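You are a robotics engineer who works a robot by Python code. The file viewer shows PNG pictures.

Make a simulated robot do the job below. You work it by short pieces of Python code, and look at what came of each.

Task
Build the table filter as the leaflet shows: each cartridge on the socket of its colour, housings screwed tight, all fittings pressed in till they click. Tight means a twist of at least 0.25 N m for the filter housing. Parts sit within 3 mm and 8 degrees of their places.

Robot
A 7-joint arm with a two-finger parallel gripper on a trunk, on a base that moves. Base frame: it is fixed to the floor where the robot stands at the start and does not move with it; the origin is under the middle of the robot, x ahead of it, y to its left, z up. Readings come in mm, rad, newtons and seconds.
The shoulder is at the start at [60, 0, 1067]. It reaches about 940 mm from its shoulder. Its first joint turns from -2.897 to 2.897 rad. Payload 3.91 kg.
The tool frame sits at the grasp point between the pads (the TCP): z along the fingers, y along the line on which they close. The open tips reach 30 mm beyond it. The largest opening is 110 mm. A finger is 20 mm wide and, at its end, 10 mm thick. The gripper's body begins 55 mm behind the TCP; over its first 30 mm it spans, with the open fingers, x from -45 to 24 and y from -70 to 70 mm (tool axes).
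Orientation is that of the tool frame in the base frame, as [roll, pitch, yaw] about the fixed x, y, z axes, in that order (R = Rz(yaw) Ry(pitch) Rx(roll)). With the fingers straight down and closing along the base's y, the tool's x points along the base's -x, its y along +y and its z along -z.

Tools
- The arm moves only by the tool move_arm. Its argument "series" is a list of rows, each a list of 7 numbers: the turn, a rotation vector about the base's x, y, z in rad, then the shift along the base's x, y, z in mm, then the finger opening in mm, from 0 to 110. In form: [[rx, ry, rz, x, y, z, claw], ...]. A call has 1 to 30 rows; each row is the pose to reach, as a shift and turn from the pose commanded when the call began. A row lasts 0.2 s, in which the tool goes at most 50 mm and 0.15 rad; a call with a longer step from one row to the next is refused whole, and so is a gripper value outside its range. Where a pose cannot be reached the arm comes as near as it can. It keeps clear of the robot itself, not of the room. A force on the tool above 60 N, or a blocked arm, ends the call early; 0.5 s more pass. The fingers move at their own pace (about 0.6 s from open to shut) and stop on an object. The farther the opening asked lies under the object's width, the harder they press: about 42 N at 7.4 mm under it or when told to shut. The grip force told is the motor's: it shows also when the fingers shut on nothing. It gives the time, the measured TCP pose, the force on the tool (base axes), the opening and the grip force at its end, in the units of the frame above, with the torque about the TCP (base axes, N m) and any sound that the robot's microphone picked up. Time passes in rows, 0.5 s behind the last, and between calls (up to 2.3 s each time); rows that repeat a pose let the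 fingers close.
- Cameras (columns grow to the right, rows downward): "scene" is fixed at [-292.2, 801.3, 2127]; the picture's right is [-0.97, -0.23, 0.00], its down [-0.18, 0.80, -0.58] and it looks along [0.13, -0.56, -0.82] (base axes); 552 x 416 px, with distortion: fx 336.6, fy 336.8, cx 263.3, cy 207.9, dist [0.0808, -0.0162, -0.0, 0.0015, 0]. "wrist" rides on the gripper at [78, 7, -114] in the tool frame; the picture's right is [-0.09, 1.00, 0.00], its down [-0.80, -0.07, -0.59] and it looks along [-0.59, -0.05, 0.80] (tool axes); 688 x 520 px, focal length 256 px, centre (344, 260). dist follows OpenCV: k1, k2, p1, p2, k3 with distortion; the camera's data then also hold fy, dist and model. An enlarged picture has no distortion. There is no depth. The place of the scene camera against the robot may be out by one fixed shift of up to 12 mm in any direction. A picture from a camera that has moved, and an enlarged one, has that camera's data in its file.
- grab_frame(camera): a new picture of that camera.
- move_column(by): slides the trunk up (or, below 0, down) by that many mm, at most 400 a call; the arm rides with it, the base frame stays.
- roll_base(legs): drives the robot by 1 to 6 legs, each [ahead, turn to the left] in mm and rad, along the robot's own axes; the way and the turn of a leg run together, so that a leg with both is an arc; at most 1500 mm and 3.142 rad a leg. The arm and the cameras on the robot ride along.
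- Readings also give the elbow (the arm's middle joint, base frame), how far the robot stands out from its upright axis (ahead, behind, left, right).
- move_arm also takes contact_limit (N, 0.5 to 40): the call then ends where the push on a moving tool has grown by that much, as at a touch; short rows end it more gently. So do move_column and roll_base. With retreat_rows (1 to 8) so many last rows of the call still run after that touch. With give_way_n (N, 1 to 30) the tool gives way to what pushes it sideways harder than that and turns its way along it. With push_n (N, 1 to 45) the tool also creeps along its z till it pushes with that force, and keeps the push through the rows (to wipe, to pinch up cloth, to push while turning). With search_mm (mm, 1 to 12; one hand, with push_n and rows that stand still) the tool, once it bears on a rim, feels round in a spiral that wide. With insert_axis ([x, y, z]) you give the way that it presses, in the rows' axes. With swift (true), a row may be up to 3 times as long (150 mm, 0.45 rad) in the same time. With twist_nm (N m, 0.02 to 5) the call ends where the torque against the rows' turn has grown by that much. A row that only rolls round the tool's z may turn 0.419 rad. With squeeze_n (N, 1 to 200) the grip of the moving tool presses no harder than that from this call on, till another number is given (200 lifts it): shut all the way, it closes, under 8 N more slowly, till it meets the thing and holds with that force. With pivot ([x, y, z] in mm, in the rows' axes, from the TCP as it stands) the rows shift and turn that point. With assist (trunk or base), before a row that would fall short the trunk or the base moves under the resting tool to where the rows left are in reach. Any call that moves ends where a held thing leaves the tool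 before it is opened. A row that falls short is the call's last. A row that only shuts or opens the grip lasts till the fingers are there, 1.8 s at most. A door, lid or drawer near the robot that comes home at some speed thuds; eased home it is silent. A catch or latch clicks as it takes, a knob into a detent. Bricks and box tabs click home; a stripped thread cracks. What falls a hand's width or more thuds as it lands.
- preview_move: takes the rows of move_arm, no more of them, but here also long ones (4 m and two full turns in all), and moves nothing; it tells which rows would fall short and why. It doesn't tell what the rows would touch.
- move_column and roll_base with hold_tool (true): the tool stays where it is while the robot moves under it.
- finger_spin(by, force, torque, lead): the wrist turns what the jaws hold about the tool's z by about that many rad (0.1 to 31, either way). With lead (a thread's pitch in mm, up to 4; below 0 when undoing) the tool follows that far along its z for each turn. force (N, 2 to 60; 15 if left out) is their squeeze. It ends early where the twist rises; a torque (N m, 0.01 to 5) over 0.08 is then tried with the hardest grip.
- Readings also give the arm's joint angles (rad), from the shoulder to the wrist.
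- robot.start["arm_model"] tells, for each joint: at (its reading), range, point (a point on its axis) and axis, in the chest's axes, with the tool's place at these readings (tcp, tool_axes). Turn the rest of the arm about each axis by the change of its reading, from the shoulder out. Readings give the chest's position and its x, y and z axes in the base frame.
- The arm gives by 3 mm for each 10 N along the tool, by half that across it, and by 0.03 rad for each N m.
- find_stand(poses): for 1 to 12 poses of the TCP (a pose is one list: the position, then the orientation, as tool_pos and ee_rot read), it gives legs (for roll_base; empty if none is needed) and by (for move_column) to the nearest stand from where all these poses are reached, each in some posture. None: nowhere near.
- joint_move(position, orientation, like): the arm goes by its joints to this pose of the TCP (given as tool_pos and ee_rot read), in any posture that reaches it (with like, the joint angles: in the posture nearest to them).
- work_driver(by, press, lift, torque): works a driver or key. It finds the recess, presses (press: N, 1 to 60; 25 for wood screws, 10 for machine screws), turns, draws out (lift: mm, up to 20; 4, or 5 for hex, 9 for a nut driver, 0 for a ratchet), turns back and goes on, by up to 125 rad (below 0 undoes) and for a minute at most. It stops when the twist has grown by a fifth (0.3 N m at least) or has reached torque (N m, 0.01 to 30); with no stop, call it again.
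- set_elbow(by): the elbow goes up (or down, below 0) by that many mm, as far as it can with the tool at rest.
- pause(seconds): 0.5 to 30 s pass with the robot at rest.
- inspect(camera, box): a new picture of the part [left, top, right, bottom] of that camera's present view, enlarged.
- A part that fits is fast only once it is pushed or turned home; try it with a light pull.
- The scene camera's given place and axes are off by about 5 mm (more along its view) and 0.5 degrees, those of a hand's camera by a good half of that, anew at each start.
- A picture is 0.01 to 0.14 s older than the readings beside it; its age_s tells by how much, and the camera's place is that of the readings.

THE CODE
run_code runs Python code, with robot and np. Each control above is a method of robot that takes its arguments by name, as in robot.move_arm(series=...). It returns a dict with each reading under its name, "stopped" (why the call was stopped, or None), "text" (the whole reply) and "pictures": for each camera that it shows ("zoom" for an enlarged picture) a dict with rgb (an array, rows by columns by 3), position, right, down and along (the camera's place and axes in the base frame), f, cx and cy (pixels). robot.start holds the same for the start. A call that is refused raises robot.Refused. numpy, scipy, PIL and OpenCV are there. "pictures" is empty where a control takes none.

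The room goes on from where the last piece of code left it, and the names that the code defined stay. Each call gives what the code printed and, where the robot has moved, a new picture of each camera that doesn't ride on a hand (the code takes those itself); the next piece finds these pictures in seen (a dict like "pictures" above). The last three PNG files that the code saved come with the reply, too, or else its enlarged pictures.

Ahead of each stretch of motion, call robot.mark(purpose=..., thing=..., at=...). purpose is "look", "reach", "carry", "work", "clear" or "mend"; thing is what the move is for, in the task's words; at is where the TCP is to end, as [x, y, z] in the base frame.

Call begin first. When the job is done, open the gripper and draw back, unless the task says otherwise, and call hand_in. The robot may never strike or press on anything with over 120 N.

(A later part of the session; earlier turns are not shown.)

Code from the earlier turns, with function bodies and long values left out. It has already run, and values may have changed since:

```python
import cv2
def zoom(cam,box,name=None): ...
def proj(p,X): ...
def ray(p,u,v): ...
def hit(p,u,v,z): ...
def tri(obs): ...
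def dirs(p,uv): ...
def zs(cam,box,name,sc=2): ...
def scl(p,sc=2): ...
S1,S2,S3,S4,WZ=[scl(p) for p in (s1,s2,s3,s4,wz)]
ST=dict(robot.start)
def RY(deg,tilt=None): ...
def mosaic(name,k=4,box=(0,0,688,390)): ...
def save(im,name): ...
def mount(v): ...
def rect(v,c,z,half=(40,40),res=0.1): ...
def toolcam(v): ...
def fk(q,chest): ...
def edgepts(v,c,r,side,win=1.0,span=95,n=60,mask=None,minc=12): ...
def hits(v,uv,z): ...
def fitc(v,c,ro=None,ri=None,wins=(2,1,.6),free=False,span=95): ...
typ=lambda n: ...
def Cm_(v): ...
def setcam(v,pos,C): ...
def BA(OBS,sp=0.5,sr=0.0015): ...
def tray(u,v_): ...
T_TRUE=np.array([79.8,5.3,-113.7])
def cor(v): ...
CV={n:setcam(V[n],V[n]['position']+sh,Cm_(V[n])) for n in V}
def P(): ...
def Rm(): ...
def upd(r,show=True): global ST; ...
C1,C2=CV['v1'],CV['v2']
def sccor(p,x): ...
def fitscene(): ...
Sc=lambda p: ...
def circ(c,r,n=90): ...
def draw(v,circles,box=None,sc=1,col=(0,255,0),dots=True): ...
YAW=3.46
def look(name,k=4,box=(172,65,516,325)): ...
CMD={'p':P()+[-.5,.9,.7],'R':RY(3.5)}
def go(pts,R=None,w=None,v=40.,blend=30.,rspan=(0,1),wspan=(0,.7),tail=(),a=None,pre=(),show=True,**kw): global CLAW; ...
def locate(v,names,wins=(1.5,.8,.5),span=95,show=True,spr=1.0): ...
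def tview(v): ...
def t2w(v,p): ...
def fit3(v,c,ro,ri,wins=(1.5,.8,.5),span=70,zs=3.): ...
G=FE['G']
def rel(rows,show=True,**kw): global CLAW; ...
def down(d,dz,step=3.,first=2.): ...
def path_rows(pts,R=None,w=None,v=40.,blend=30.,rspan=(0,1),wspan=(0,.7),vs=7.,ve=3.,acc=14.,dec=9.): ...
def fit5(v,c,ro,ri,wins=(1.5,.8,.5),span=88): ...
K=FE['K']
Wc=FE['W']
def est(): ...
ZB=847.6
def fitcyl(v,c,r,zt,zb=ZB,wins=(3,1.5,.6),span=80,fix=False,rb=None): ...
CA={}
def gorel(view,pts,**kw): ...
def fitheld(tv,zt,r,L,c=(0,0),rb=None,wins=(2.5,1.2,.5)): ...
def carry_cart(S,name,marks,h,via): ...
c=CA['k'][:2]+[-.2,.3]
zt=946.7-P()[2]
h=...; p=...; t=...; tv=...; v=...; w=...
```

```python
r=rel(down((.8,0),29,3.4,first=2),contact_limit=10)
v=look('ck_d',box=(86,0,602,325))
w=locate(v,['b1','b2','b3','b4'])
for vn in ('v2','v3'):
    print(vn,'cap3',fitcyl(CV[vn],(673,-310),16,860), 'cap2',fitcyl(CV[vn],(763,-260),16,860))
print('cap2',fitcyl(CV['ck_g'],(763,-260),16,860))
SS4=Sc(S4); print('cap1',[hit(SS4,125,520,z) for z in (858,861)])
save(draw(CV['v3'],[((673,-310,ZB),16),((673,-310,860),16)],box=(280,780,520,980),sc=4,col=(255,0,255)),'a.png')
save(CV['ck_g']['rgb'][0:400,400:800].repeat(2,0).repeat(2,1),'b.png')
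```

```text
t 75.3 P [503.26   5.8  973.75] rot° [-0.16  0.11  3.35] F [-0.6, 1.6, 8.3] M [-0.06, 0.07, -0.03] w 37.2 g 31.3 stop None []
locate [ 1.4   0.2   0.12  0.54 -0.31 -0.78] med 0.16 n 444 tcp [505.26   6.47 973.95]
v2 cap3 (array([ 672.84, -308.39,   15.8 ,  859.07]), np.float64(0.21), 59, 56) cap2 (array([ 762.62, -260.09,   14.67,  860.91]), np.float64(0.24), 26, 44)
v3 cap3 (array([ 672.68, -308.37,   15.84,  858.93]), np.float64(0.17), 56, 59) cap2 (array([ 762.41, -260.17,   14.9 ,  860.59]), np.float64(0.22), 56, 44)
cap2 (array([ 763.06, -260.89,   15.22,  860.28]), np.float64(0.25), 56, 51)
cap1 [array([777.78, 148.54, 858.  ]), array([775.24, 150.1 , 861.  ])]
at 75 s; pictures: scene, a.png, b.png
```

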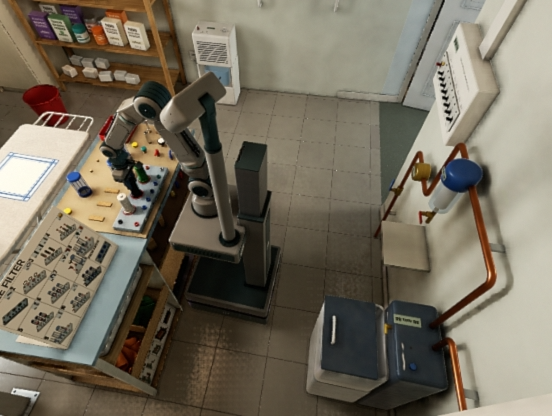

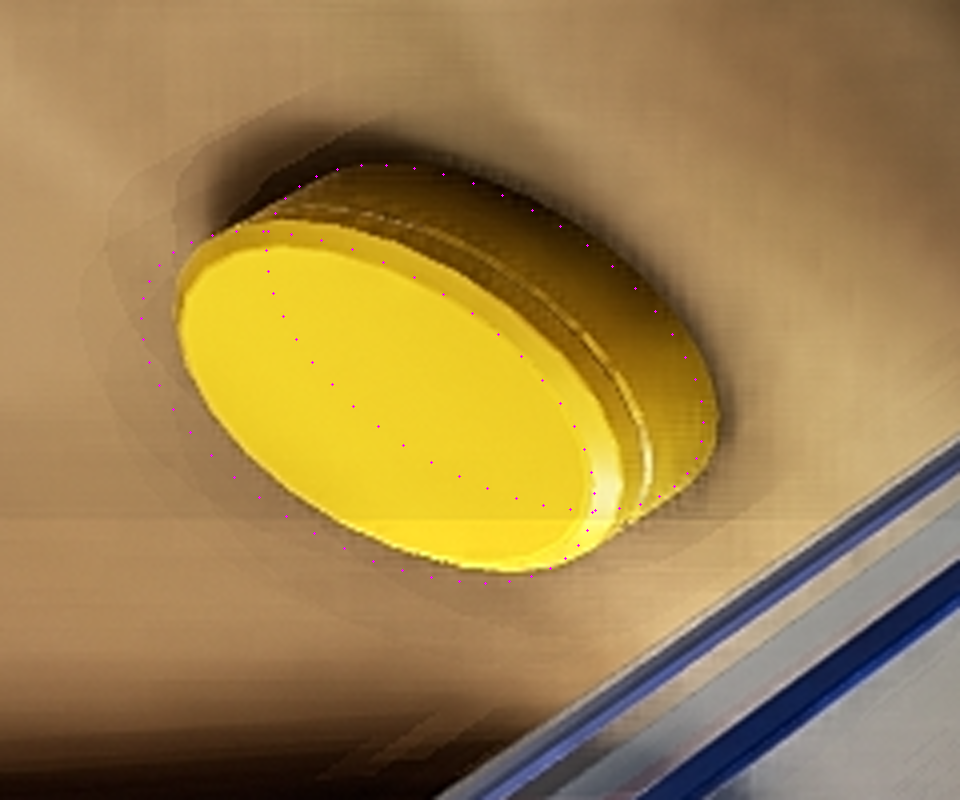

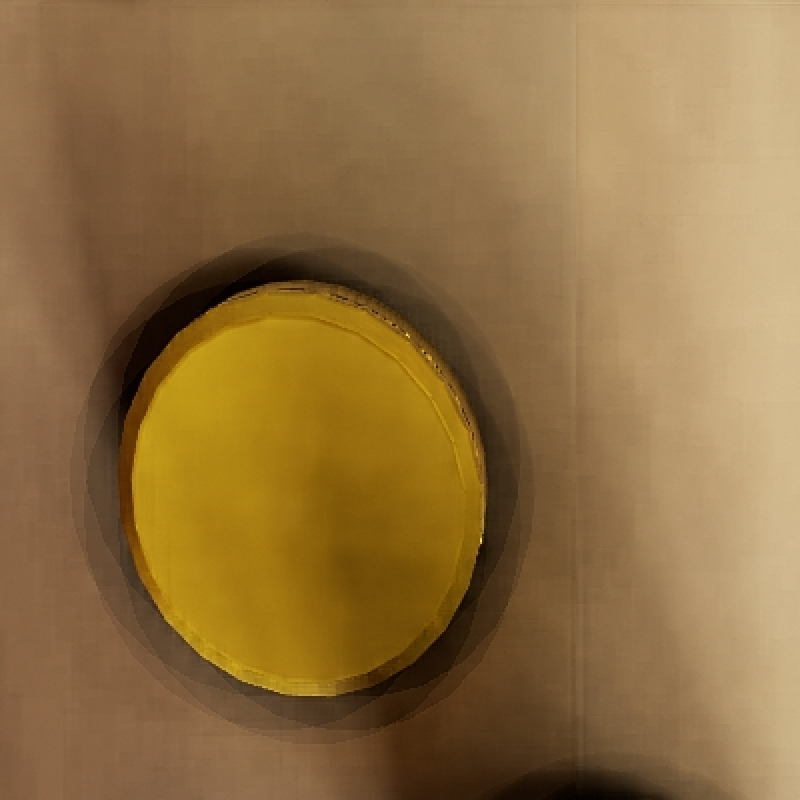

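```python
HS=Sc(scl(zoom('scene',[88,118,168,198]),2))
im=HS['rgb'].copy()
def mk(im,v,X,col):
    u=proj(v,X); cv2.circle(im,(int(u[0]),int(u[1])),3,col,-1)
Rt=Rm().as_matrix(); p=P()
mk(im,HS,p+Rt@T_TRUE,(255,0,255))
for x in (-45,24):
    for y in (-56,56):
        for z in (-55,-85): mk(im,HS,p+Rt@np.array([x,y,z]),(0,255,0))
save(im,'a.png')
vg=CV['cg_h']; vk=CV['ck_g']
def gp(u,v_): return (u/.8+200,v_/.8)
print('tray rim',[ (hit(vg,*gp(60,0),z),hit(vg,*gp(283,578),z),hit(vk,300+80,200+600,z),hit(vk,300+0,200+130,z)) for z in (880,)])
print('tray foot',hit(vg,*gp(85,22),ZB),hit(vg,*gp(298,408),ZB),hit(vk,300+122,200+490,ZB))
print(tri([(vg,*gp(283,583)),(vk,300+80,200+606)]))
save(vk['rgb'][:,:700],'b.png')
```

```text
tray rim [(array([ 716.73, -287.89,  880.  ]), array([ 865.77, -313.98,  880.  ]), array([ 866.35, -308.07,  880.  ]), array([ 769.6 , -301.08,  880.  ]))]
tray foot [ 719.94 -312.23  847.6 ] [ 821.19 -307.83  847.6 ] [ 857.9  -304.21  847.6 ]
(array([ 860.5 , -304.29,  890.56]), [array([ 0.4, -1.7]), array([-0.3,  2. ])])
at 75 s; pictures: a.png, b.png
```

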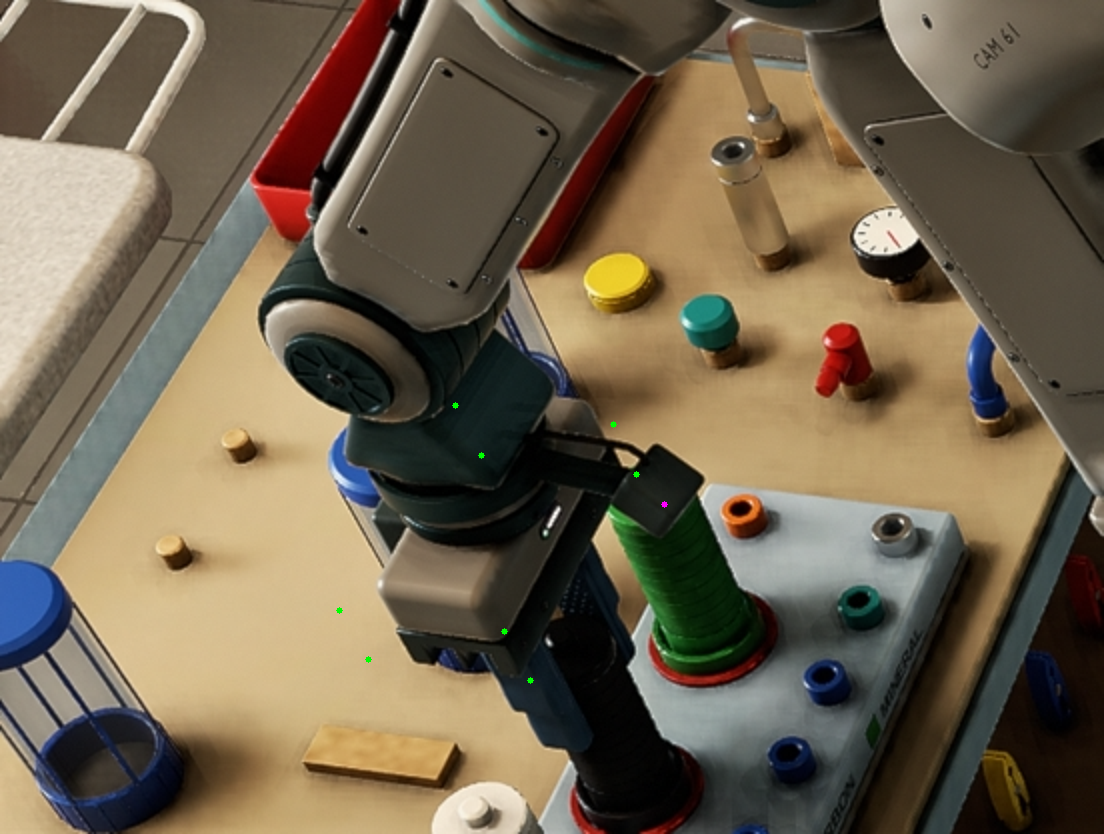

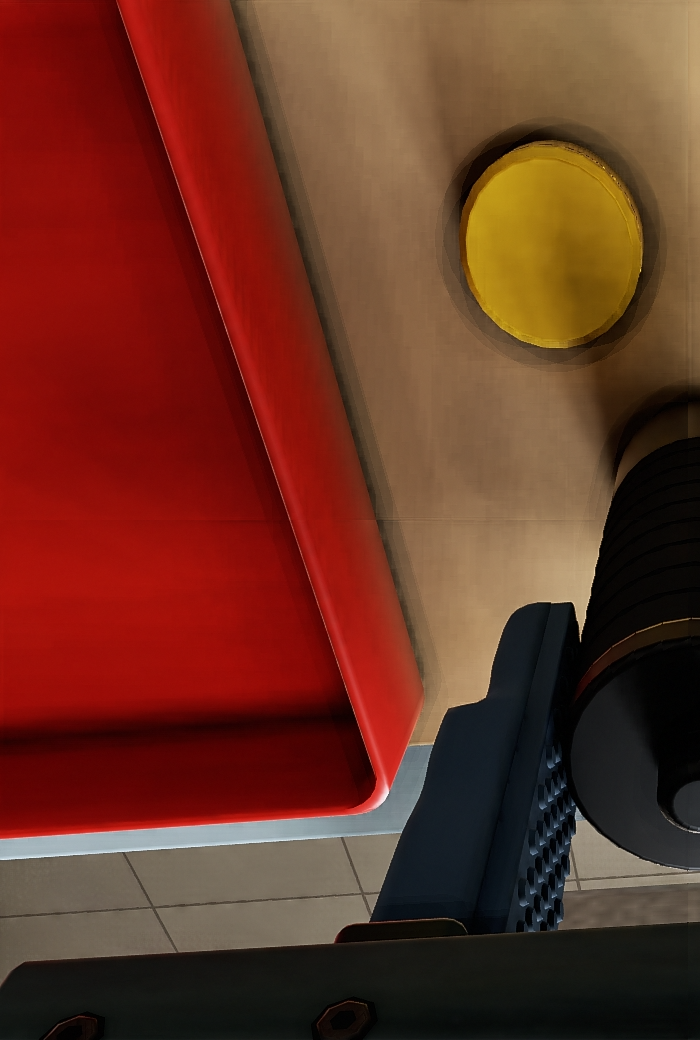

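```python
robot.mark(purpose='clear',thing='black cartridge',at=[K[0],K[1],1030])
r=rel([[0,0,3,46]])
c=np.array([672.8,-309.0])
robot.mark(purpose='reach',thing='yellow cap',at=[c[0],c[1],880])
p=P()
r=go([[p[0],p[1],1045],[c[0],c[1],1040],[*c,880.3]],R=RY(YAW),v=42,blend=35,tail=[0],squeeze_n=30)
v=look('cap_g',box=(86,0,602,325)); tv=tview(v); zb=ZB-P()[2]
x=fitcyl(tv,(0,0),15.7,zb+11,zb=zb); print(x,zb)
save(draw(tv,[((x[0][0],x[0][1],z),x[0][2]) for z in (zb,x[0][3])],box=(800,700,1300,1100),sc=2,col=(255,0,255)),'a.png')
save(v['rgb'],'b.png')
```

```text
t 76.1 P [504.97   5.8  975.32] rot° [-0.16  0.14  3.36] F [0.2, 0.5, -0.1] M [-0.01, 0.0, 0.05] w 46.3 g 0.1 stop None []
t 81.8 P [ 673.27 -310.3   879.46] rot° [-0.12  0.16  3.36] F [-0.3, -0.4, -0.4] M [0.0, -0.01, 0.01] w 0.0 g 19.3 stop None []
(array([  3.11,  -0.59,  15.74, -20.86]), np.float64(0.24), 0, 43) -31.85533586590975
at 82 s; pictures: scene, a.png
```

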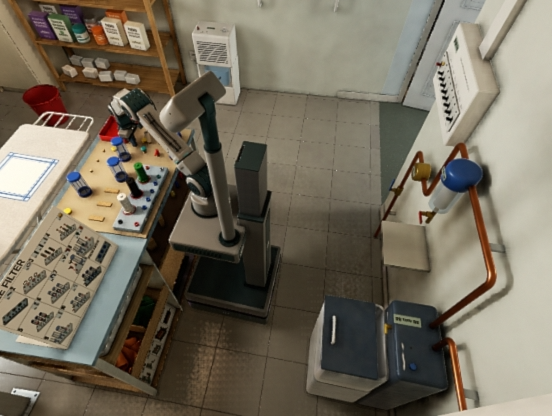

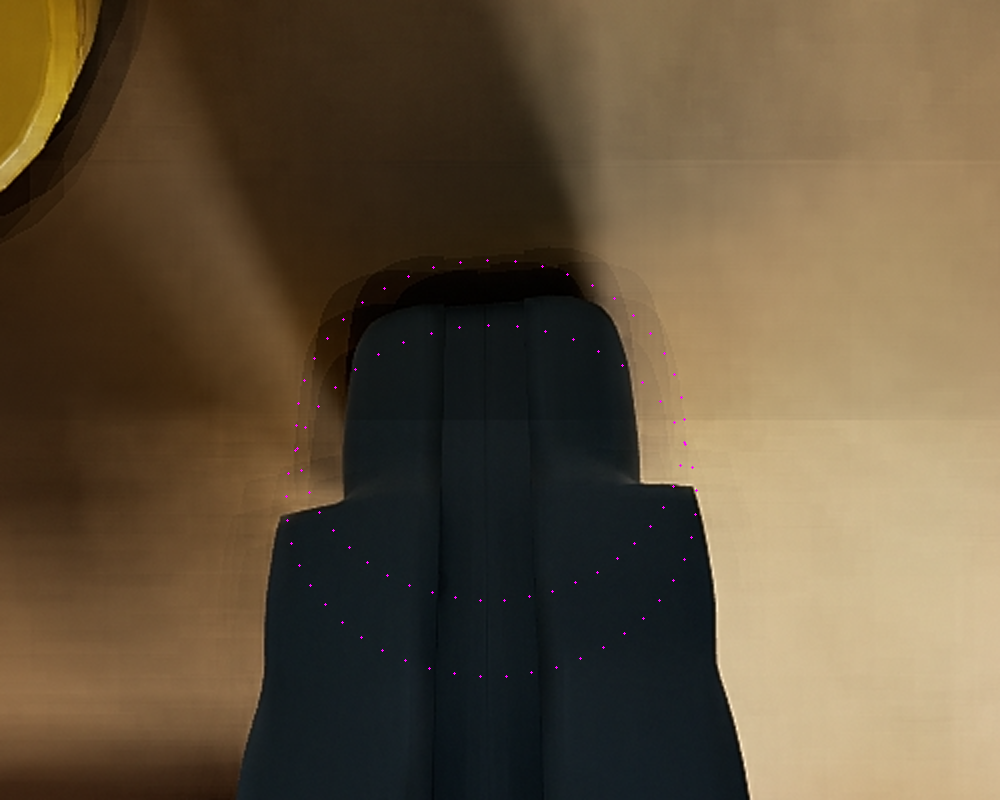

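View /workdir/runs/start0/b.png

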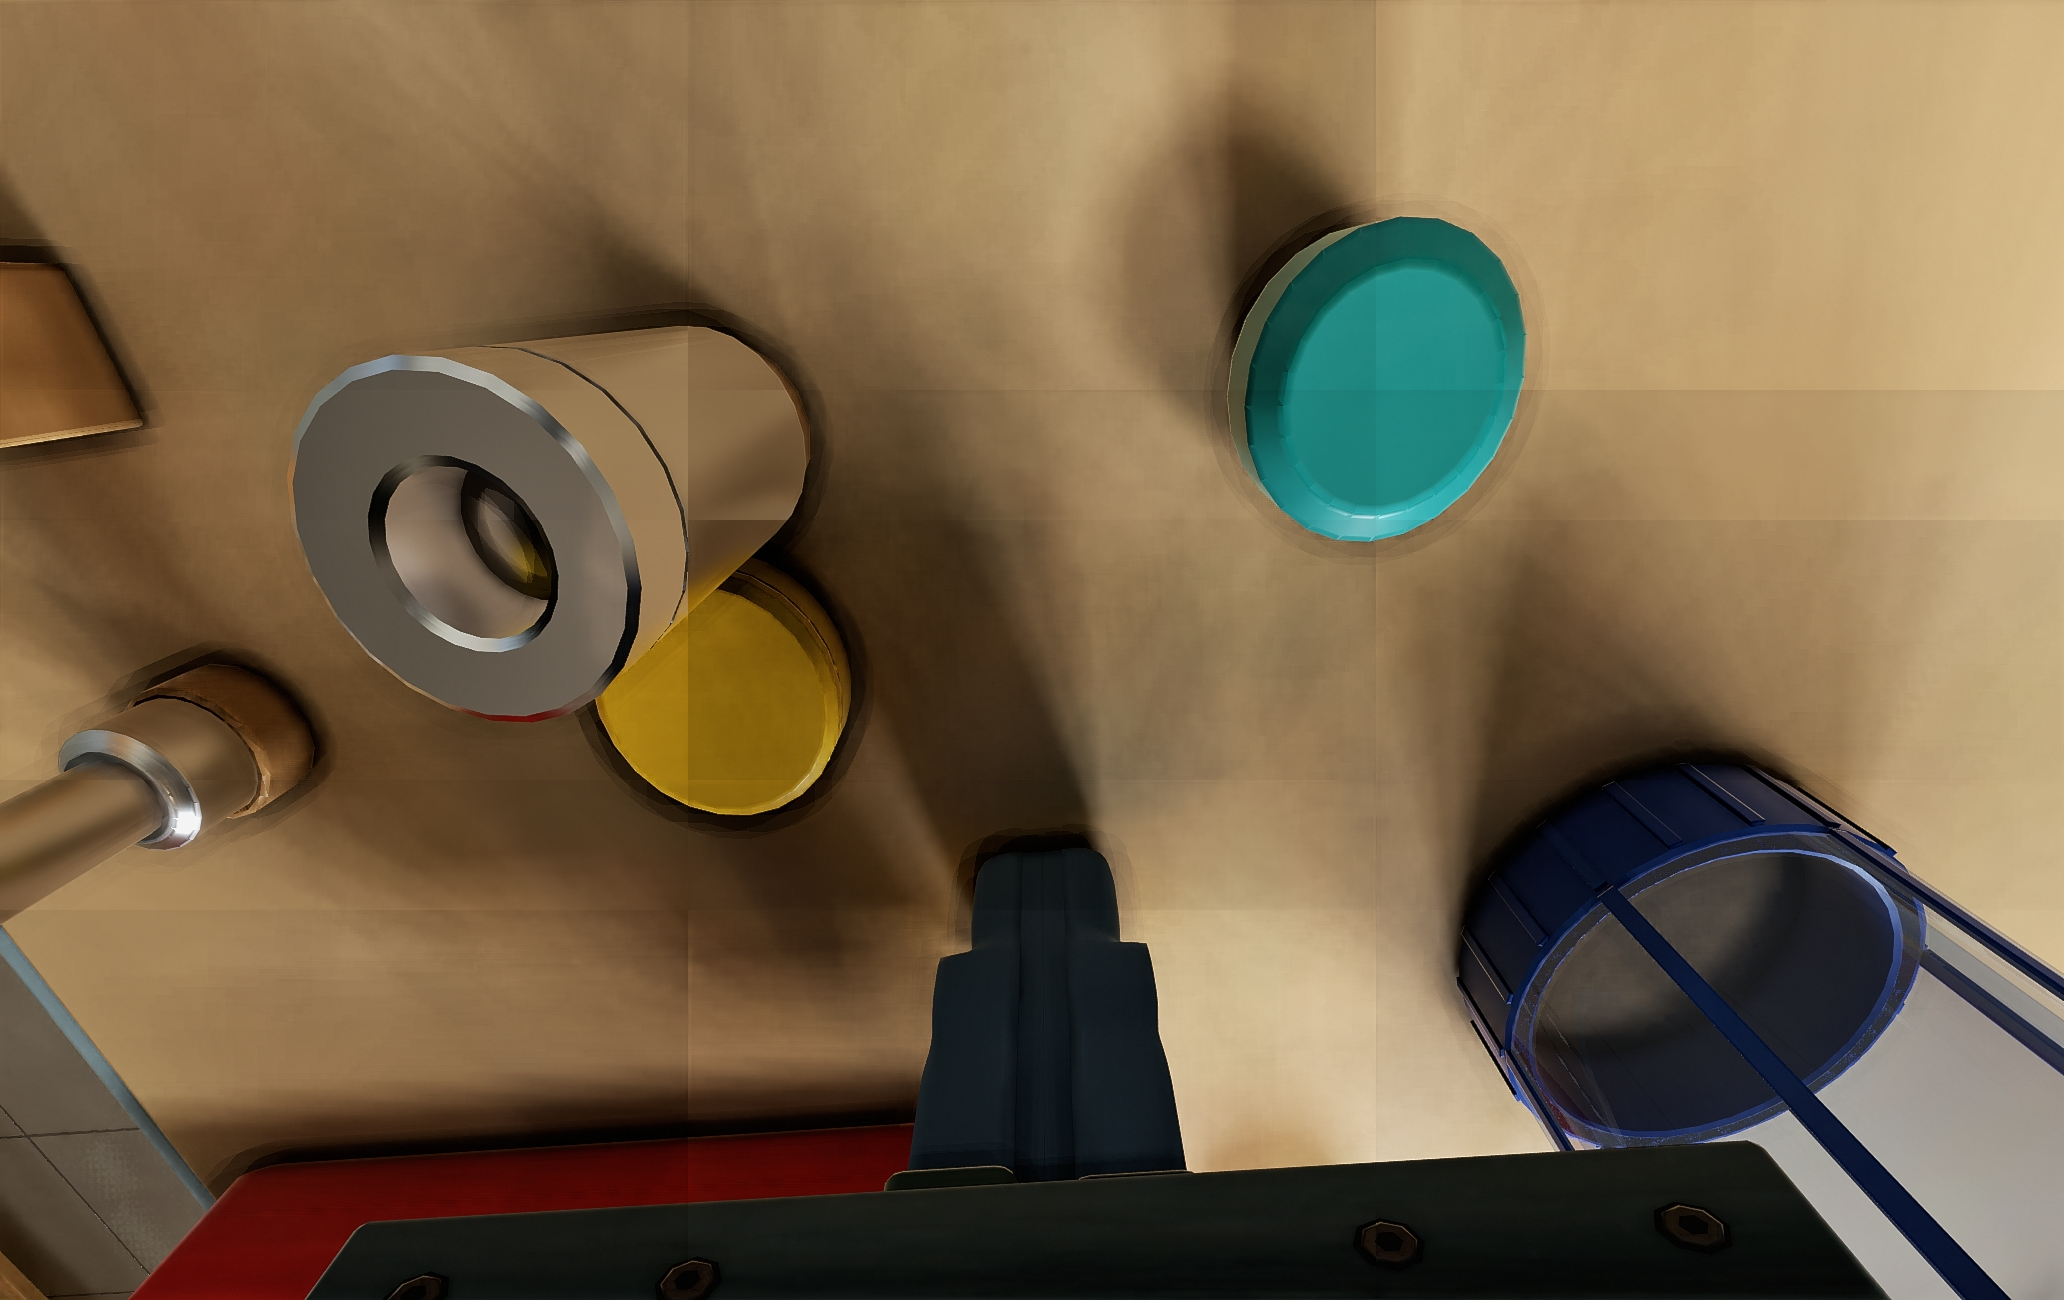

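```python
print(ST['text'])
vc=v
c0=hit(v,722,700,859); print(c0, fitc(v,c0,ro=15.7,span=50)[:3],v['tcp'])
print('earlier',[hit(Sc(S1),150,507,860.5),hit(HS,617,276,860.5)])
NS=Sc(scl(zoom('scene',[125,110,200,167]))); save(NS['rgb'],'a.png')
print('riser',tri([(v,461,545),(C1,687,1047),(Sc(S1),312,329)]))
print('teal',tri([(v,1393,385),(C2,387,836),(Sc(S1),278,556)]))
print('spout foot',tri([(v,130,792),(C1,603,1050)]))
for n,q in dict(tip=(1090-86*4+86*4,850),step1=(1120,942),step2=(1147,942),mid=(1158,1025),top=(1186,1170)).items():
    t=tview(v); d=ray(t,*q); print(n,t['position']+d*(-10-t['position'][0])/d[0])
```

```text
time_s: 81.8
tool_pos: [673.6, -309.7, 881.0]
ee_rot: [-3.141, -0.001, -3.084]
wrist_force: [-0.3, -0.4, -0.4]
moment: [0.0, -0.01, 0.01]
width: 0.0
grasp_force: 19.3
joint angles: [0.44, 0.881, -0.157, 1.395, 0.154, 0.878, -0.695]
elbow: [434.1, -137.5, 1280.5]
joints allow a turn about the tool's z of: [4.189, -2.967]
trunk travel left (down, up): [-512.0, 98.0]
robot x, y, heading: [84.9, 3.0, 0.005]
stands out: [642.0, 250.0, 258.0, 368.0]
chest position: [89.4, -0.4, 1067.2]
chest axes: [[1.0, 0.0032, -0.0001], [-0.0032, 1.0, 0.0], [0.0001, 0.0, 1.0]]
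[ 636.8  -352.44  859.  ] (array([ 637.06, -353.31,  859.  ]), 1, np.float64(0.03871196859095516)) [ 674.44 -310.71  878.52]
earlier [array([ 670.28, -306.26,  860.5 ]), array([ 670.96, -307.07,  860.5 ])]
riser (array([ 607.4 , -348.58,  918.45]), [array([ 1.2, -1.1]), array([-2. ,  3.7]), array([2.5, 3.1])])
teal (array([ 602.4 , -277.37,  877.89]), [array([-3.2, -8.5]), array([-1.6,  1.1]), array([-1.7,  1.3])])
spout foot (array([ 644.65, -430.21,  865.47]), [array([ 4.4, -0.7]), array([-1.3,  0.4])])
tip [-10.     7.28 -29.16]
step1 [-10.    10.1   -1.65]
step2 [-10.    13.57  -1.17]
mid [-10.    13.28  17.33]
top [-10.    13.73  41.43]
at 82 s; pictures: a.png
```

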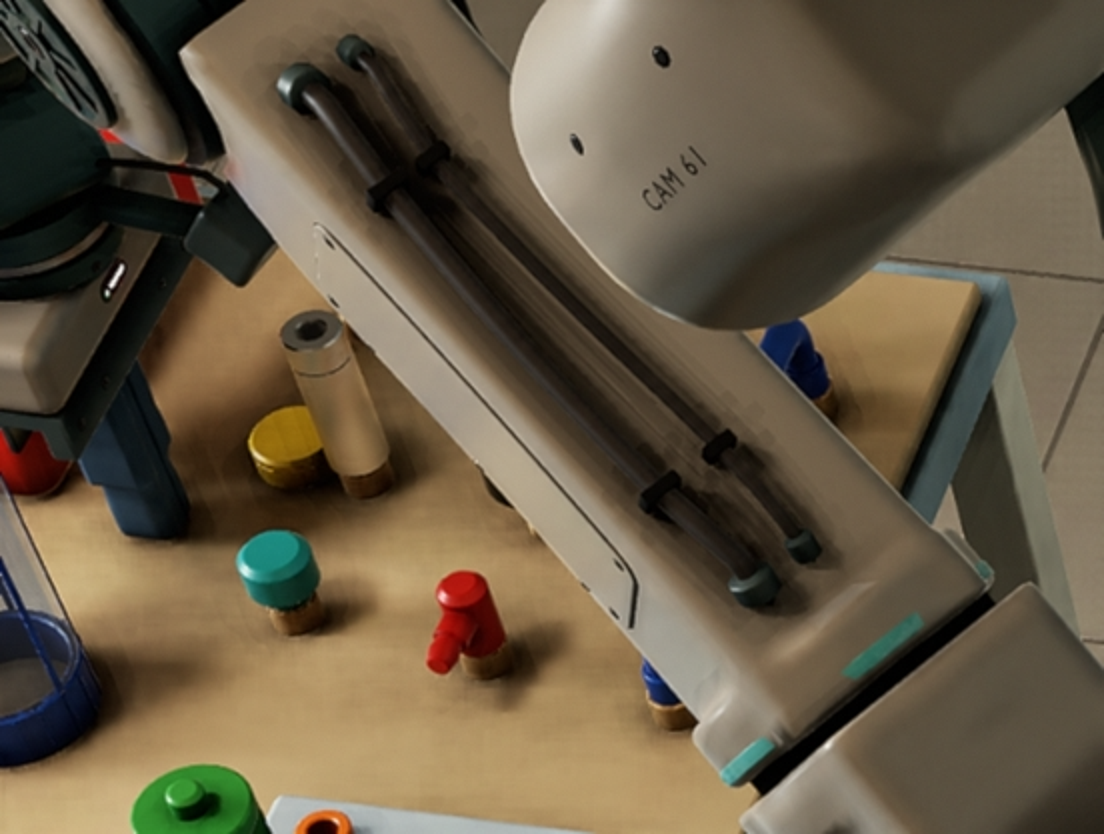

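```python
c=np.array([637.0,-353.3])+(P()-vc['tcp'])[:2]
robot.mark(purpose='mend',thing='yellow cap',at=[c[0],c[1],880])
p=P()
r=go([[p[0],p[1],910],[*c,912],[*c,897]],R=RY(YAW),w=44,v=22,blend=20,a=0)
v=look('cap_h',box=(86,0,602,325)); tv=tview(v); zb=ZB-P()[2]
x=fitcyl(tv,(0,0),15.7,zb+11,zb=zb); print(x,zb)
save(draw(tv,[((x[0][0],x[0][1],z),x[0][2]) for z in (zb,x[0][3])],box=(600,500,1500,1250),sc=1.3,col=(255,0,255)),'a.png')
```

```text
t 83.7 P [ 635.66 -352.64  896.58] rot° [-0.06  0.2   3.3 ] F [0.3, -0.4, 0.1] M [-0.01, -0.02, 0.02] w 44.0 g 0.1 stop None []
(array([  1.13,   0.77,  17.21, -39.95]), np.float64(0.19), 33, 25) -48.98366624804055
at 84 s; pictures: scene, a.png
```

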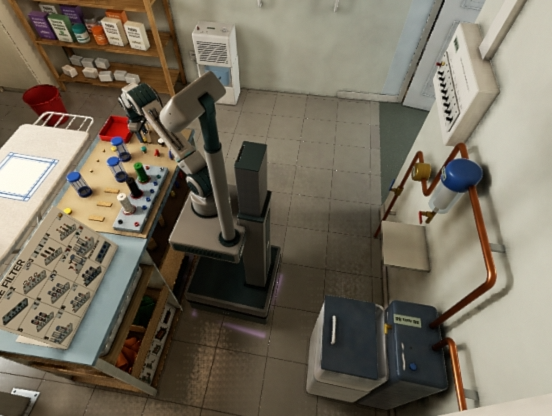

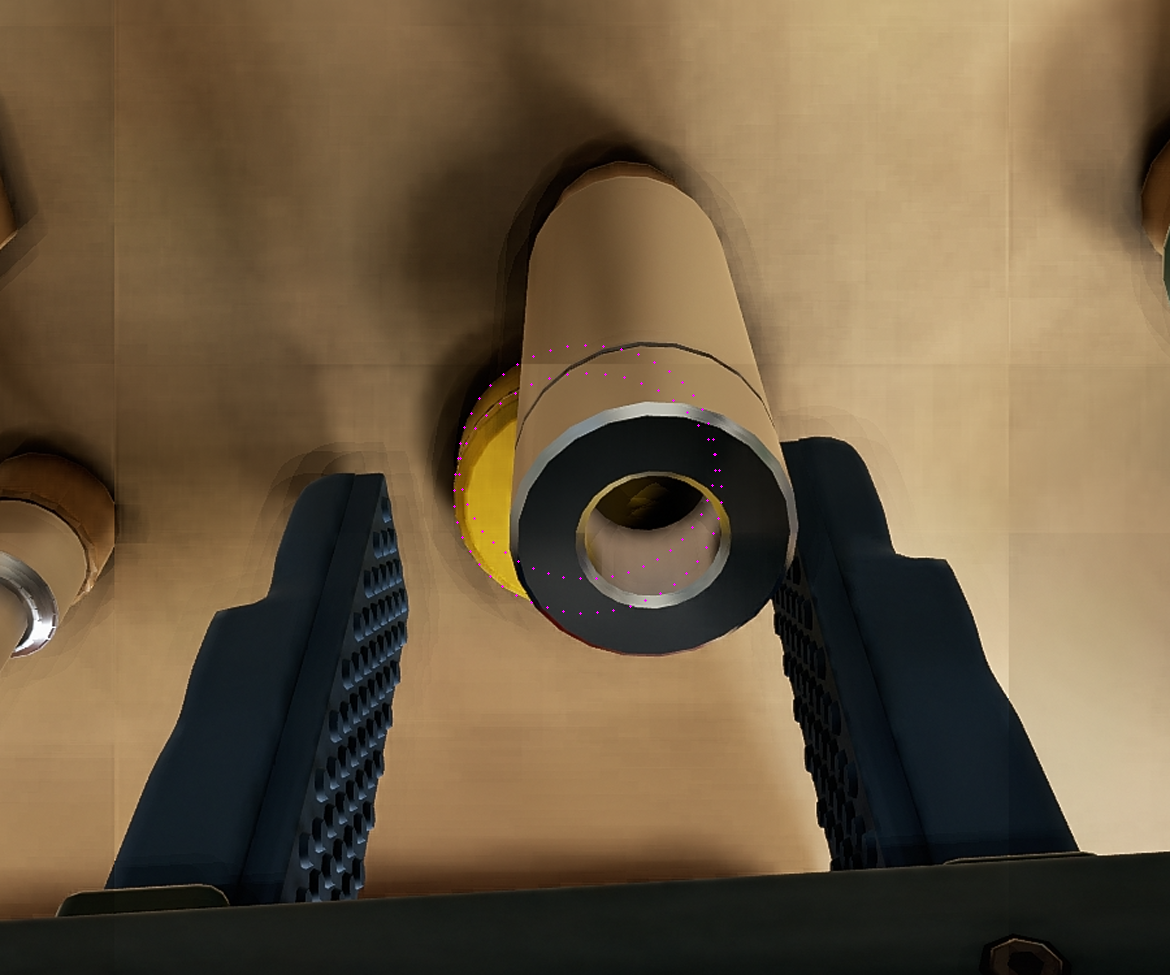

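```python
print(fitc(tv,[1,0,zb+11.3],ro=15.7,span=110,wins=(2,1,.5))[:3])
r=rel([[1.3,-.5,-z] for z in (4,10,14.5,16.8,17.5,17.5)]+[[1.3,-.5,-17.5,0]],squeeze_n=6)
v=look('cap_g',box=(172,65,516,325)); save(v['rgb'][300:1040,300:1150],'a.png')
```

```text
(array([  0.24,  -0.48, -37.68]), 1, np.float64(0.08006861251675446))
t 86.6 P [ 637.05 -352.4   879.24] rot° [ 0.14 -0.14  3.35] F [-0.9, 0.1, -0.7] M [0.02, -0.03, 0.0] w 31.2 g 5.1 stop None ['mean force: [-0.04, -0.02, 0.09]']
at 87 s; pictures: scene, a.png
```

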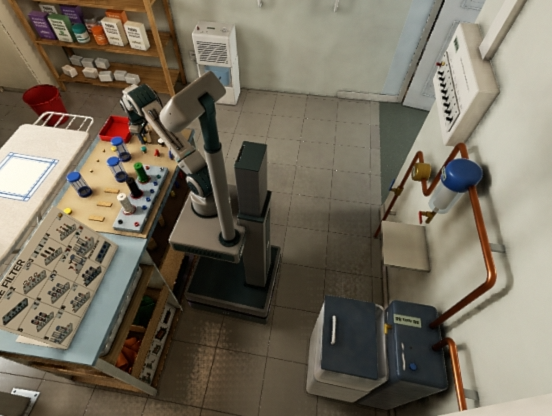

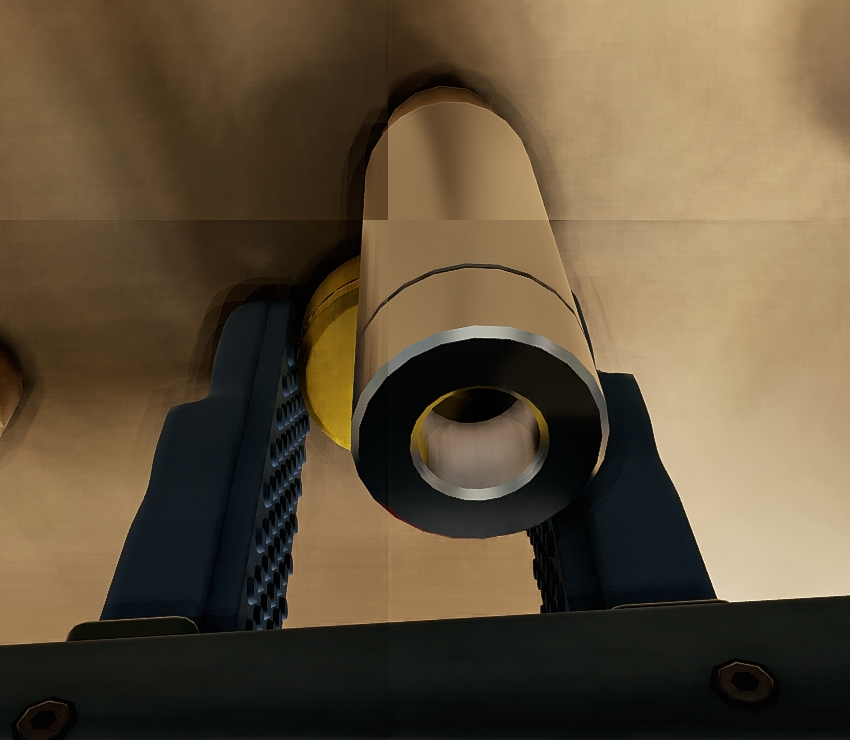

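```python
zb=ZB-P()[2]
robot.mark(purpose='carry',thing='yellow cap',at=[G[0],G[1],1009])
p=P()
r=go([[p[0]+2,p[1],1000],[560,-180,1045],[G[0]-.5,G[1],1045],[G[0]-.5,G[1],1023]],R=RY(YAW),v=42,blend=40)
v=look('cap_p',box=(86,0,602,325)); tv=tview(v)
x=fitcyl(tv,(0,0),15.7,zb+11,zb=zb); print(x,zb)
w=locate(v,['b3','b4','teal','grey','orange'])
save(draw(w,[(t2w(w,(x[0][0],x[0][1],z)),x[0][2]) for z in (zb,x[0][3])]+[((G[0],G[1],976),19),((K[0],K[1],976),19),((K[0],K[1],984),6)],box=(650,500,2064,1250),sc=1.3,col=(255,0,255)),'a.png')
```

```text
t 90.1 P [ 508.51  -81.79 1022.55] rot° [ 0.14 -0.15  3.31] F [-0.3, -0.3, -0.2] M [0.03, 0.01, 0.04] w 31.2 g 5.5 stop None []
(array([ -0.45,  -0.08,  16.17, -20.79]), np.float64(0.08), 58, 60) -31.635708798297514
locate [-0.14 -0.19 -0.19 -0.26 -0.42  1.41] med 0.09 n 580 tcp [ 508.97  -81.89 1022.14]
at 90 s; pictures: scene, a.png
```

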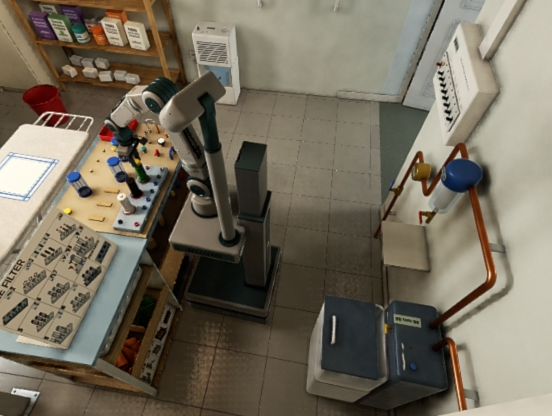

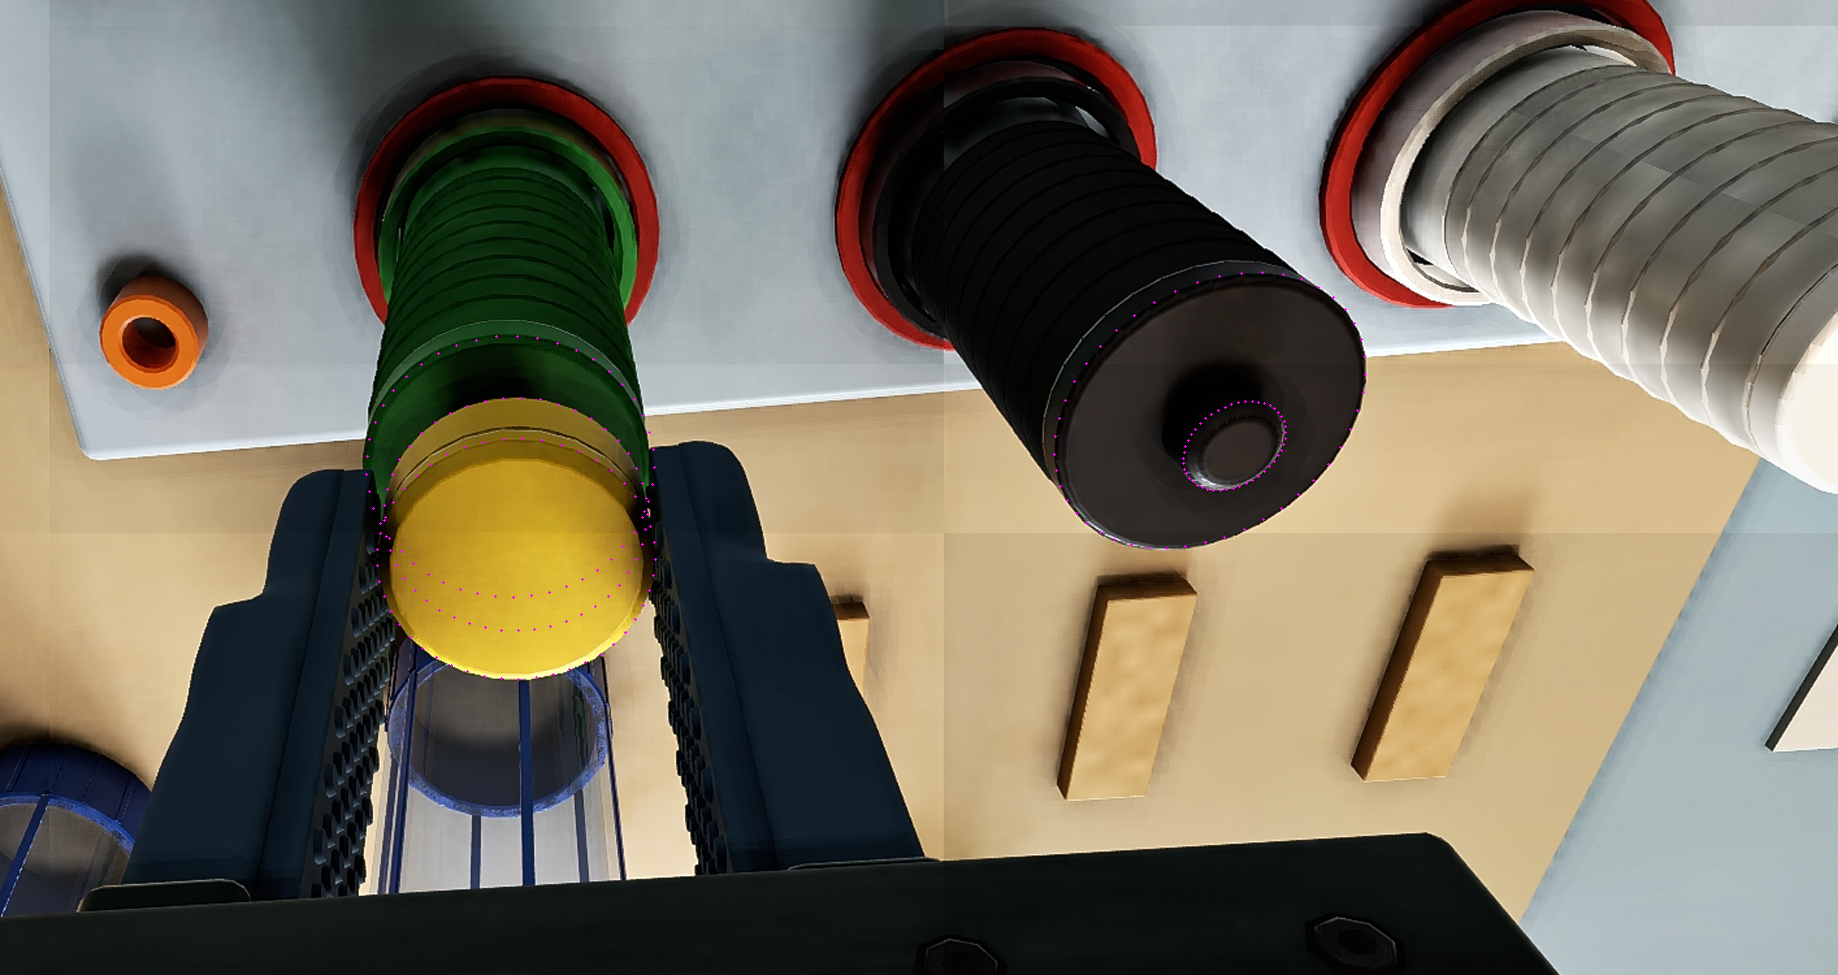

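```python
capx=x[0]
r=rel(down((1.1,-.5),17,2.5,first=1.5),contact_limit=5)
v=look('cap_d',box=(172,65,516,325)); tv=tview(v)
x=fitcyl(tv,(0,0),16,zb+11,zb=zb); print(x,zb)
w=locate(v,['b3','b4','teal','orange'])
print(t2w(w,(x[0][0],x[0][1],zb))-G*[1,1,0])
save(w['rgb'][400:940,400:1000].repeat(2,0).repeat(2,1),'a.png')
```

```text
t 92.5 P [ 510.16  -82.72 1008.18] rot° [ 0.03 -0.24  3.37] F [-0.4, 0.6, 0.7] M [-0.03, -0.01, 0.02] w 31.2 g 4.9 stop stopped in row 8: the force on the tool changed by as much as was asked; the commanded pose now lies on the row's line, as far along as the tool got ["stopped in row 8: the force on the tool changed by as much as was asked; the commanded pose now lies on the row's line, as far along as the tool got"]
(array([ -0.36,  -0.06,  16.16, -20.72]), np.float64(0.07), 60, 57) -31.635708798297514
locate [0.2  0.89 0.89 0.67 0.21 0.59] med 0.17 n 453 tcp [ 510.56  -82.09 1007.96]
[  0.67   0.33 976.32]
at 92 s; pictures: scene, a.png
```

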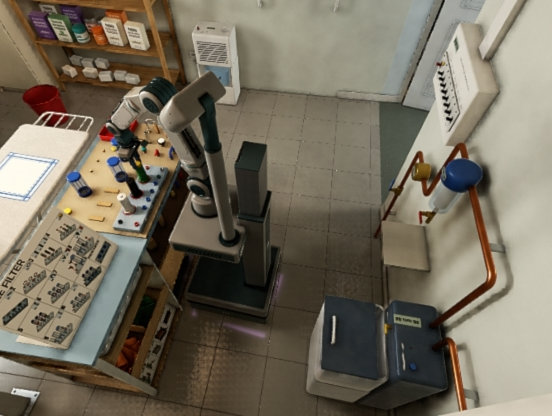

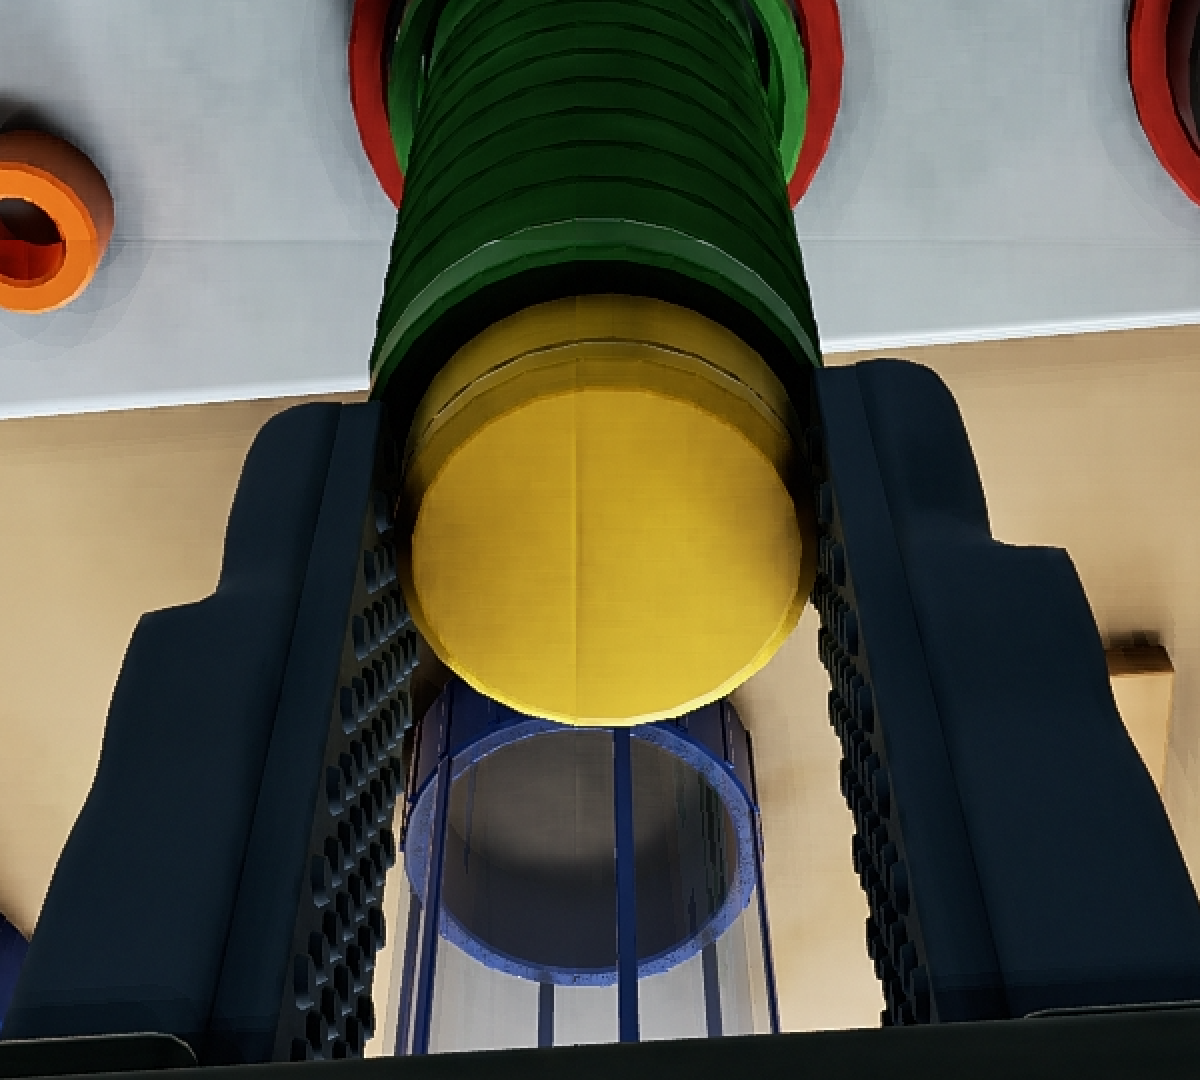

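```python
robot.mark(purpose='work',thing='yellow cap',at=[G[0],G[1],1008])
r=rel([[0,0,-1],[0,0,-2],[-.2,0,-4.5],[-.2,0,-7],[-.2,0,-9.5]],squeeze_n=25)
v=look('cap_d',box=(172,65,516,325)); tv=tview(v)
x=fitcyl(tv,(0,0),16,zb+11,zb=zb); print(x,zb)
w=locate(v,['b3','b4','teal','orange'])
save(w['rgb'][400:940,400:1000],'a.png')
```

```text
t 93.6 P [ 510.76  -82.61 1008.38] rot° [ 0.03 -0.29  3.35] F [-1.7, 0.2, 24.6] M [0.05, 0.12, 0.0] w 30.4 g 22.7 stop None []
(array([ -0.4 ,  -0.09,  16.12, -20.61]), np.float64(0.06), 60, 57) -31.635708798297514
locate [-0.45  0.53  0.12  0.02 -0.03 -1.21] med 0.16 n 453 tcp [ 510.62  -81.55 1007.95]
at 94 s; pictures: scene, a.png
```

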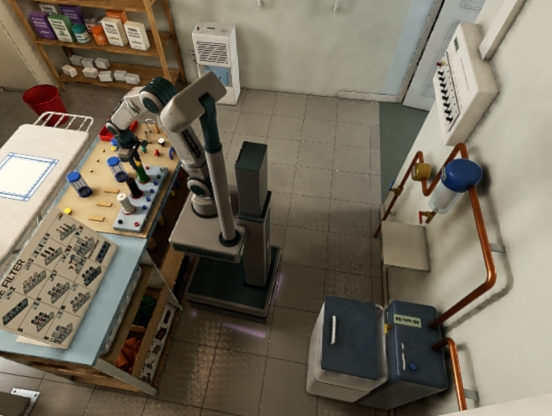

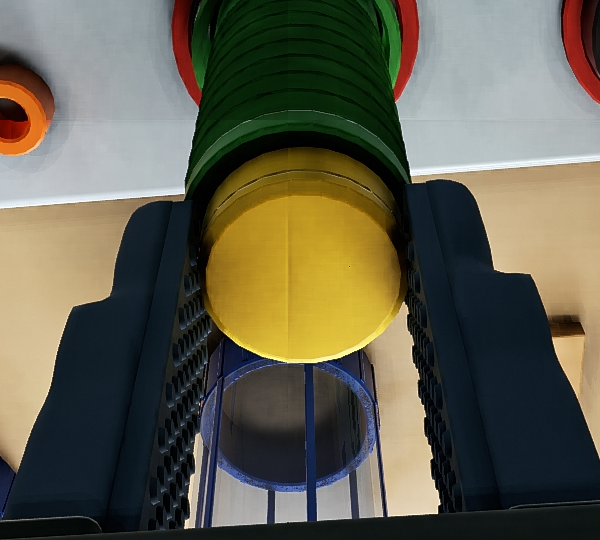

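```python
robot.mark(purpose='clear',thing='yellow cap',at=[G[0],G[1],1035])
r=rel([[0,0,5],[0,0,9],[0,0,9,43]])
c=np.array([762.6,-260.3])
robot.mark(purpose='reach',thing='yellow cap',at=[c[0],c[1],880])
p=P()
r=go([[p[0],p[1],1045],[c[0],c[1],1025],[*c,879.8]],R=RY(YAW),v=42,blend=30,tail=[43,0],squeeze_n=6)
v=look('cap_g',box=(172,65,516,325)); tv=tview(v); zb=ZB-P()[2]
x=fitcyl(tv,(0,0),16,zb+11,zb=zb); print(x,zb)
save(draw(tv,[((x[0][0],x[0][1],z),x[0][2]) for z in (zb,x[0][3])],box=(400,400,1000,940),sc=1,col=(255,0,255)),'a.png')
```

```text
t 94.5 P [ 510.8   -81.4  1006.94] rot° [-0.01 -0.22  3.43] F [-0.4, 0.9, -0.4] M [0.02, -0.02, 0.03] w 42.8 g 0.0 stop None []
t 99.3 P [ 762.42 -261.45  879.82] rot° [0.19 0.05 3.84] F [0.0, 0.5, 0.0] M [-0.01, -0.03, 0.01] w 31.0 g 6.1 stop None ['mean force: [0.13, 0.08, 0.14]']
(array([  1.45,  -0.12,  16.24, -21.26]), np.float64(0.07), 59, 60) -32.21932903737945
at 99 s; pictures: scene, a.png
```

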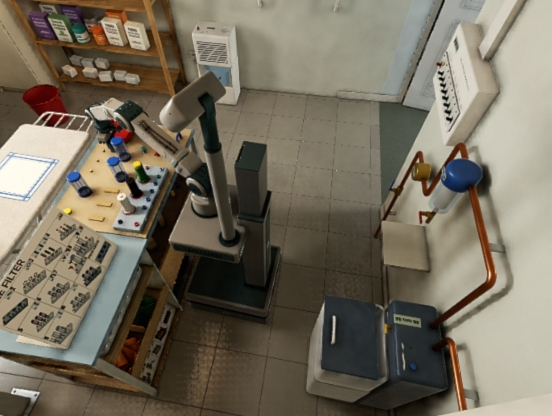

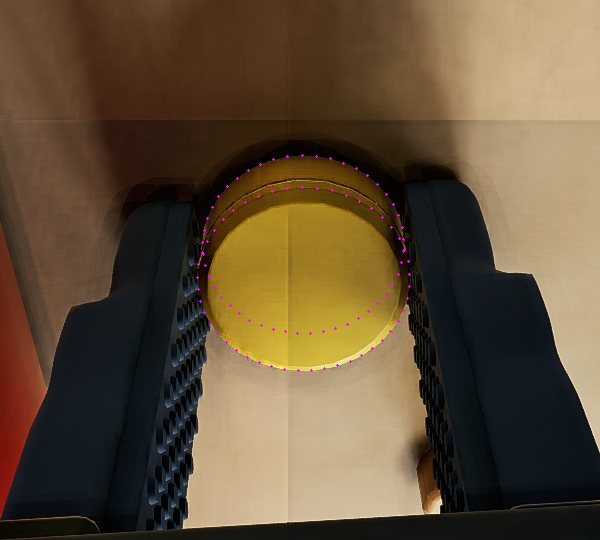

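```python
def place_cap(S,x,zb,marks):
    robot.mark(purpose='carry',thing='yellow cap',at=[S[0],S[1],1009])
    p=P(); t=S[:2]-RY(YAW).apply([-x[0],x[1],0])[:2]
    r=go([[p[0],p[1],1040],[*t,1048],[*t,1023]],R=RY(YAW),v=42,blend=40)
    v=look('cap_p',box=(86,0,602,325)); tv=tview(v)
    x=fitcyl(tv,x[:2],16,zb+11,zb=zb); print(x,zb)
    w=locate(v,marks); off=t2w(w,(x[0][0],x[0][1],zb))-[S[0],S[1],977]; print('off',off)
    save(draw(w,[(t2w(w,(x[0][0],x[0][1],z)),x[0][2]) for z in (zb,x[0][3])]+[((S[0],S[1],976),19)],box=(700,650,1400,1250),sc=1,col=(255,0,255)),'a.png')
    if np.abs(off[:2]).max()<3 and x[1]<.2:
        r=rel(down(-.85*off[:2],off[2]+4.5,2.6,first=1.5),contact_limit=6)
        v=look('cap_d',box=(172,65,516,325)); tv=tview(v)
        x=fitcyl(tv,x[0][:2],16,zb+11,zb=zb); print(x,zb)
        w=locate(v,marks); print(t2w(w,(x[0][0],x[0][1],zb))-S*[1,1,0])
        save(w['rgb'][400:940,400:1000],'b.png')
place_cap(K,x[0],zb,['b1','b2','b3','b4'])
```

```text
t 103.3 P [ 503.66    7.32 1023.29] rot° [-0.06  0.31  3.77] F [0.2, 0.1, 0.0] M [0.01, 0.01, -0.02] w 31.0 g 6.1 stop None []
(array([  1.4 ,  -0.12,  16.22, -21.19]), np.float64(0.08), 60, 59) -32.21932903737945
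locate [ 0.26  0.61  0.44  0.28 -0.06  0.32] med 0.1 n 441 tcp [ 503.84    7.68 1023.3 ]
off [ 0.88  0.41 14.07]
t 105.7 P [ 502.91    7.41 1008.51] rot° [-0.11  0.23  3.81] F [-0.6, 0.5, 0.7] M [-0.03, -0.03, 0.02] w 31.0 g 5.9 stop stopped in row 8: the force on the tool changed by as much as was asked; the commanded pose now lies on the row's line, as far along as the tool got ["stopped in row 8: the force on the tool changed by as much as was asked; the commanded pose now lies on the row's line, as far along as the tool got"]
(array([  1.43,  -0.11,  16.18, -21.05]), np.float64(0.07), 60, 52) -32.21932903737945
locate [ 0.33  0.36  0.08  0.65 -0.03 -0.84] med 0.09 n 438 tcp [ 502.81    7.67 1008.05]
[ -0.12   0.36 975.82]
at 106 s; pictures: scene, a.png, b.png
```

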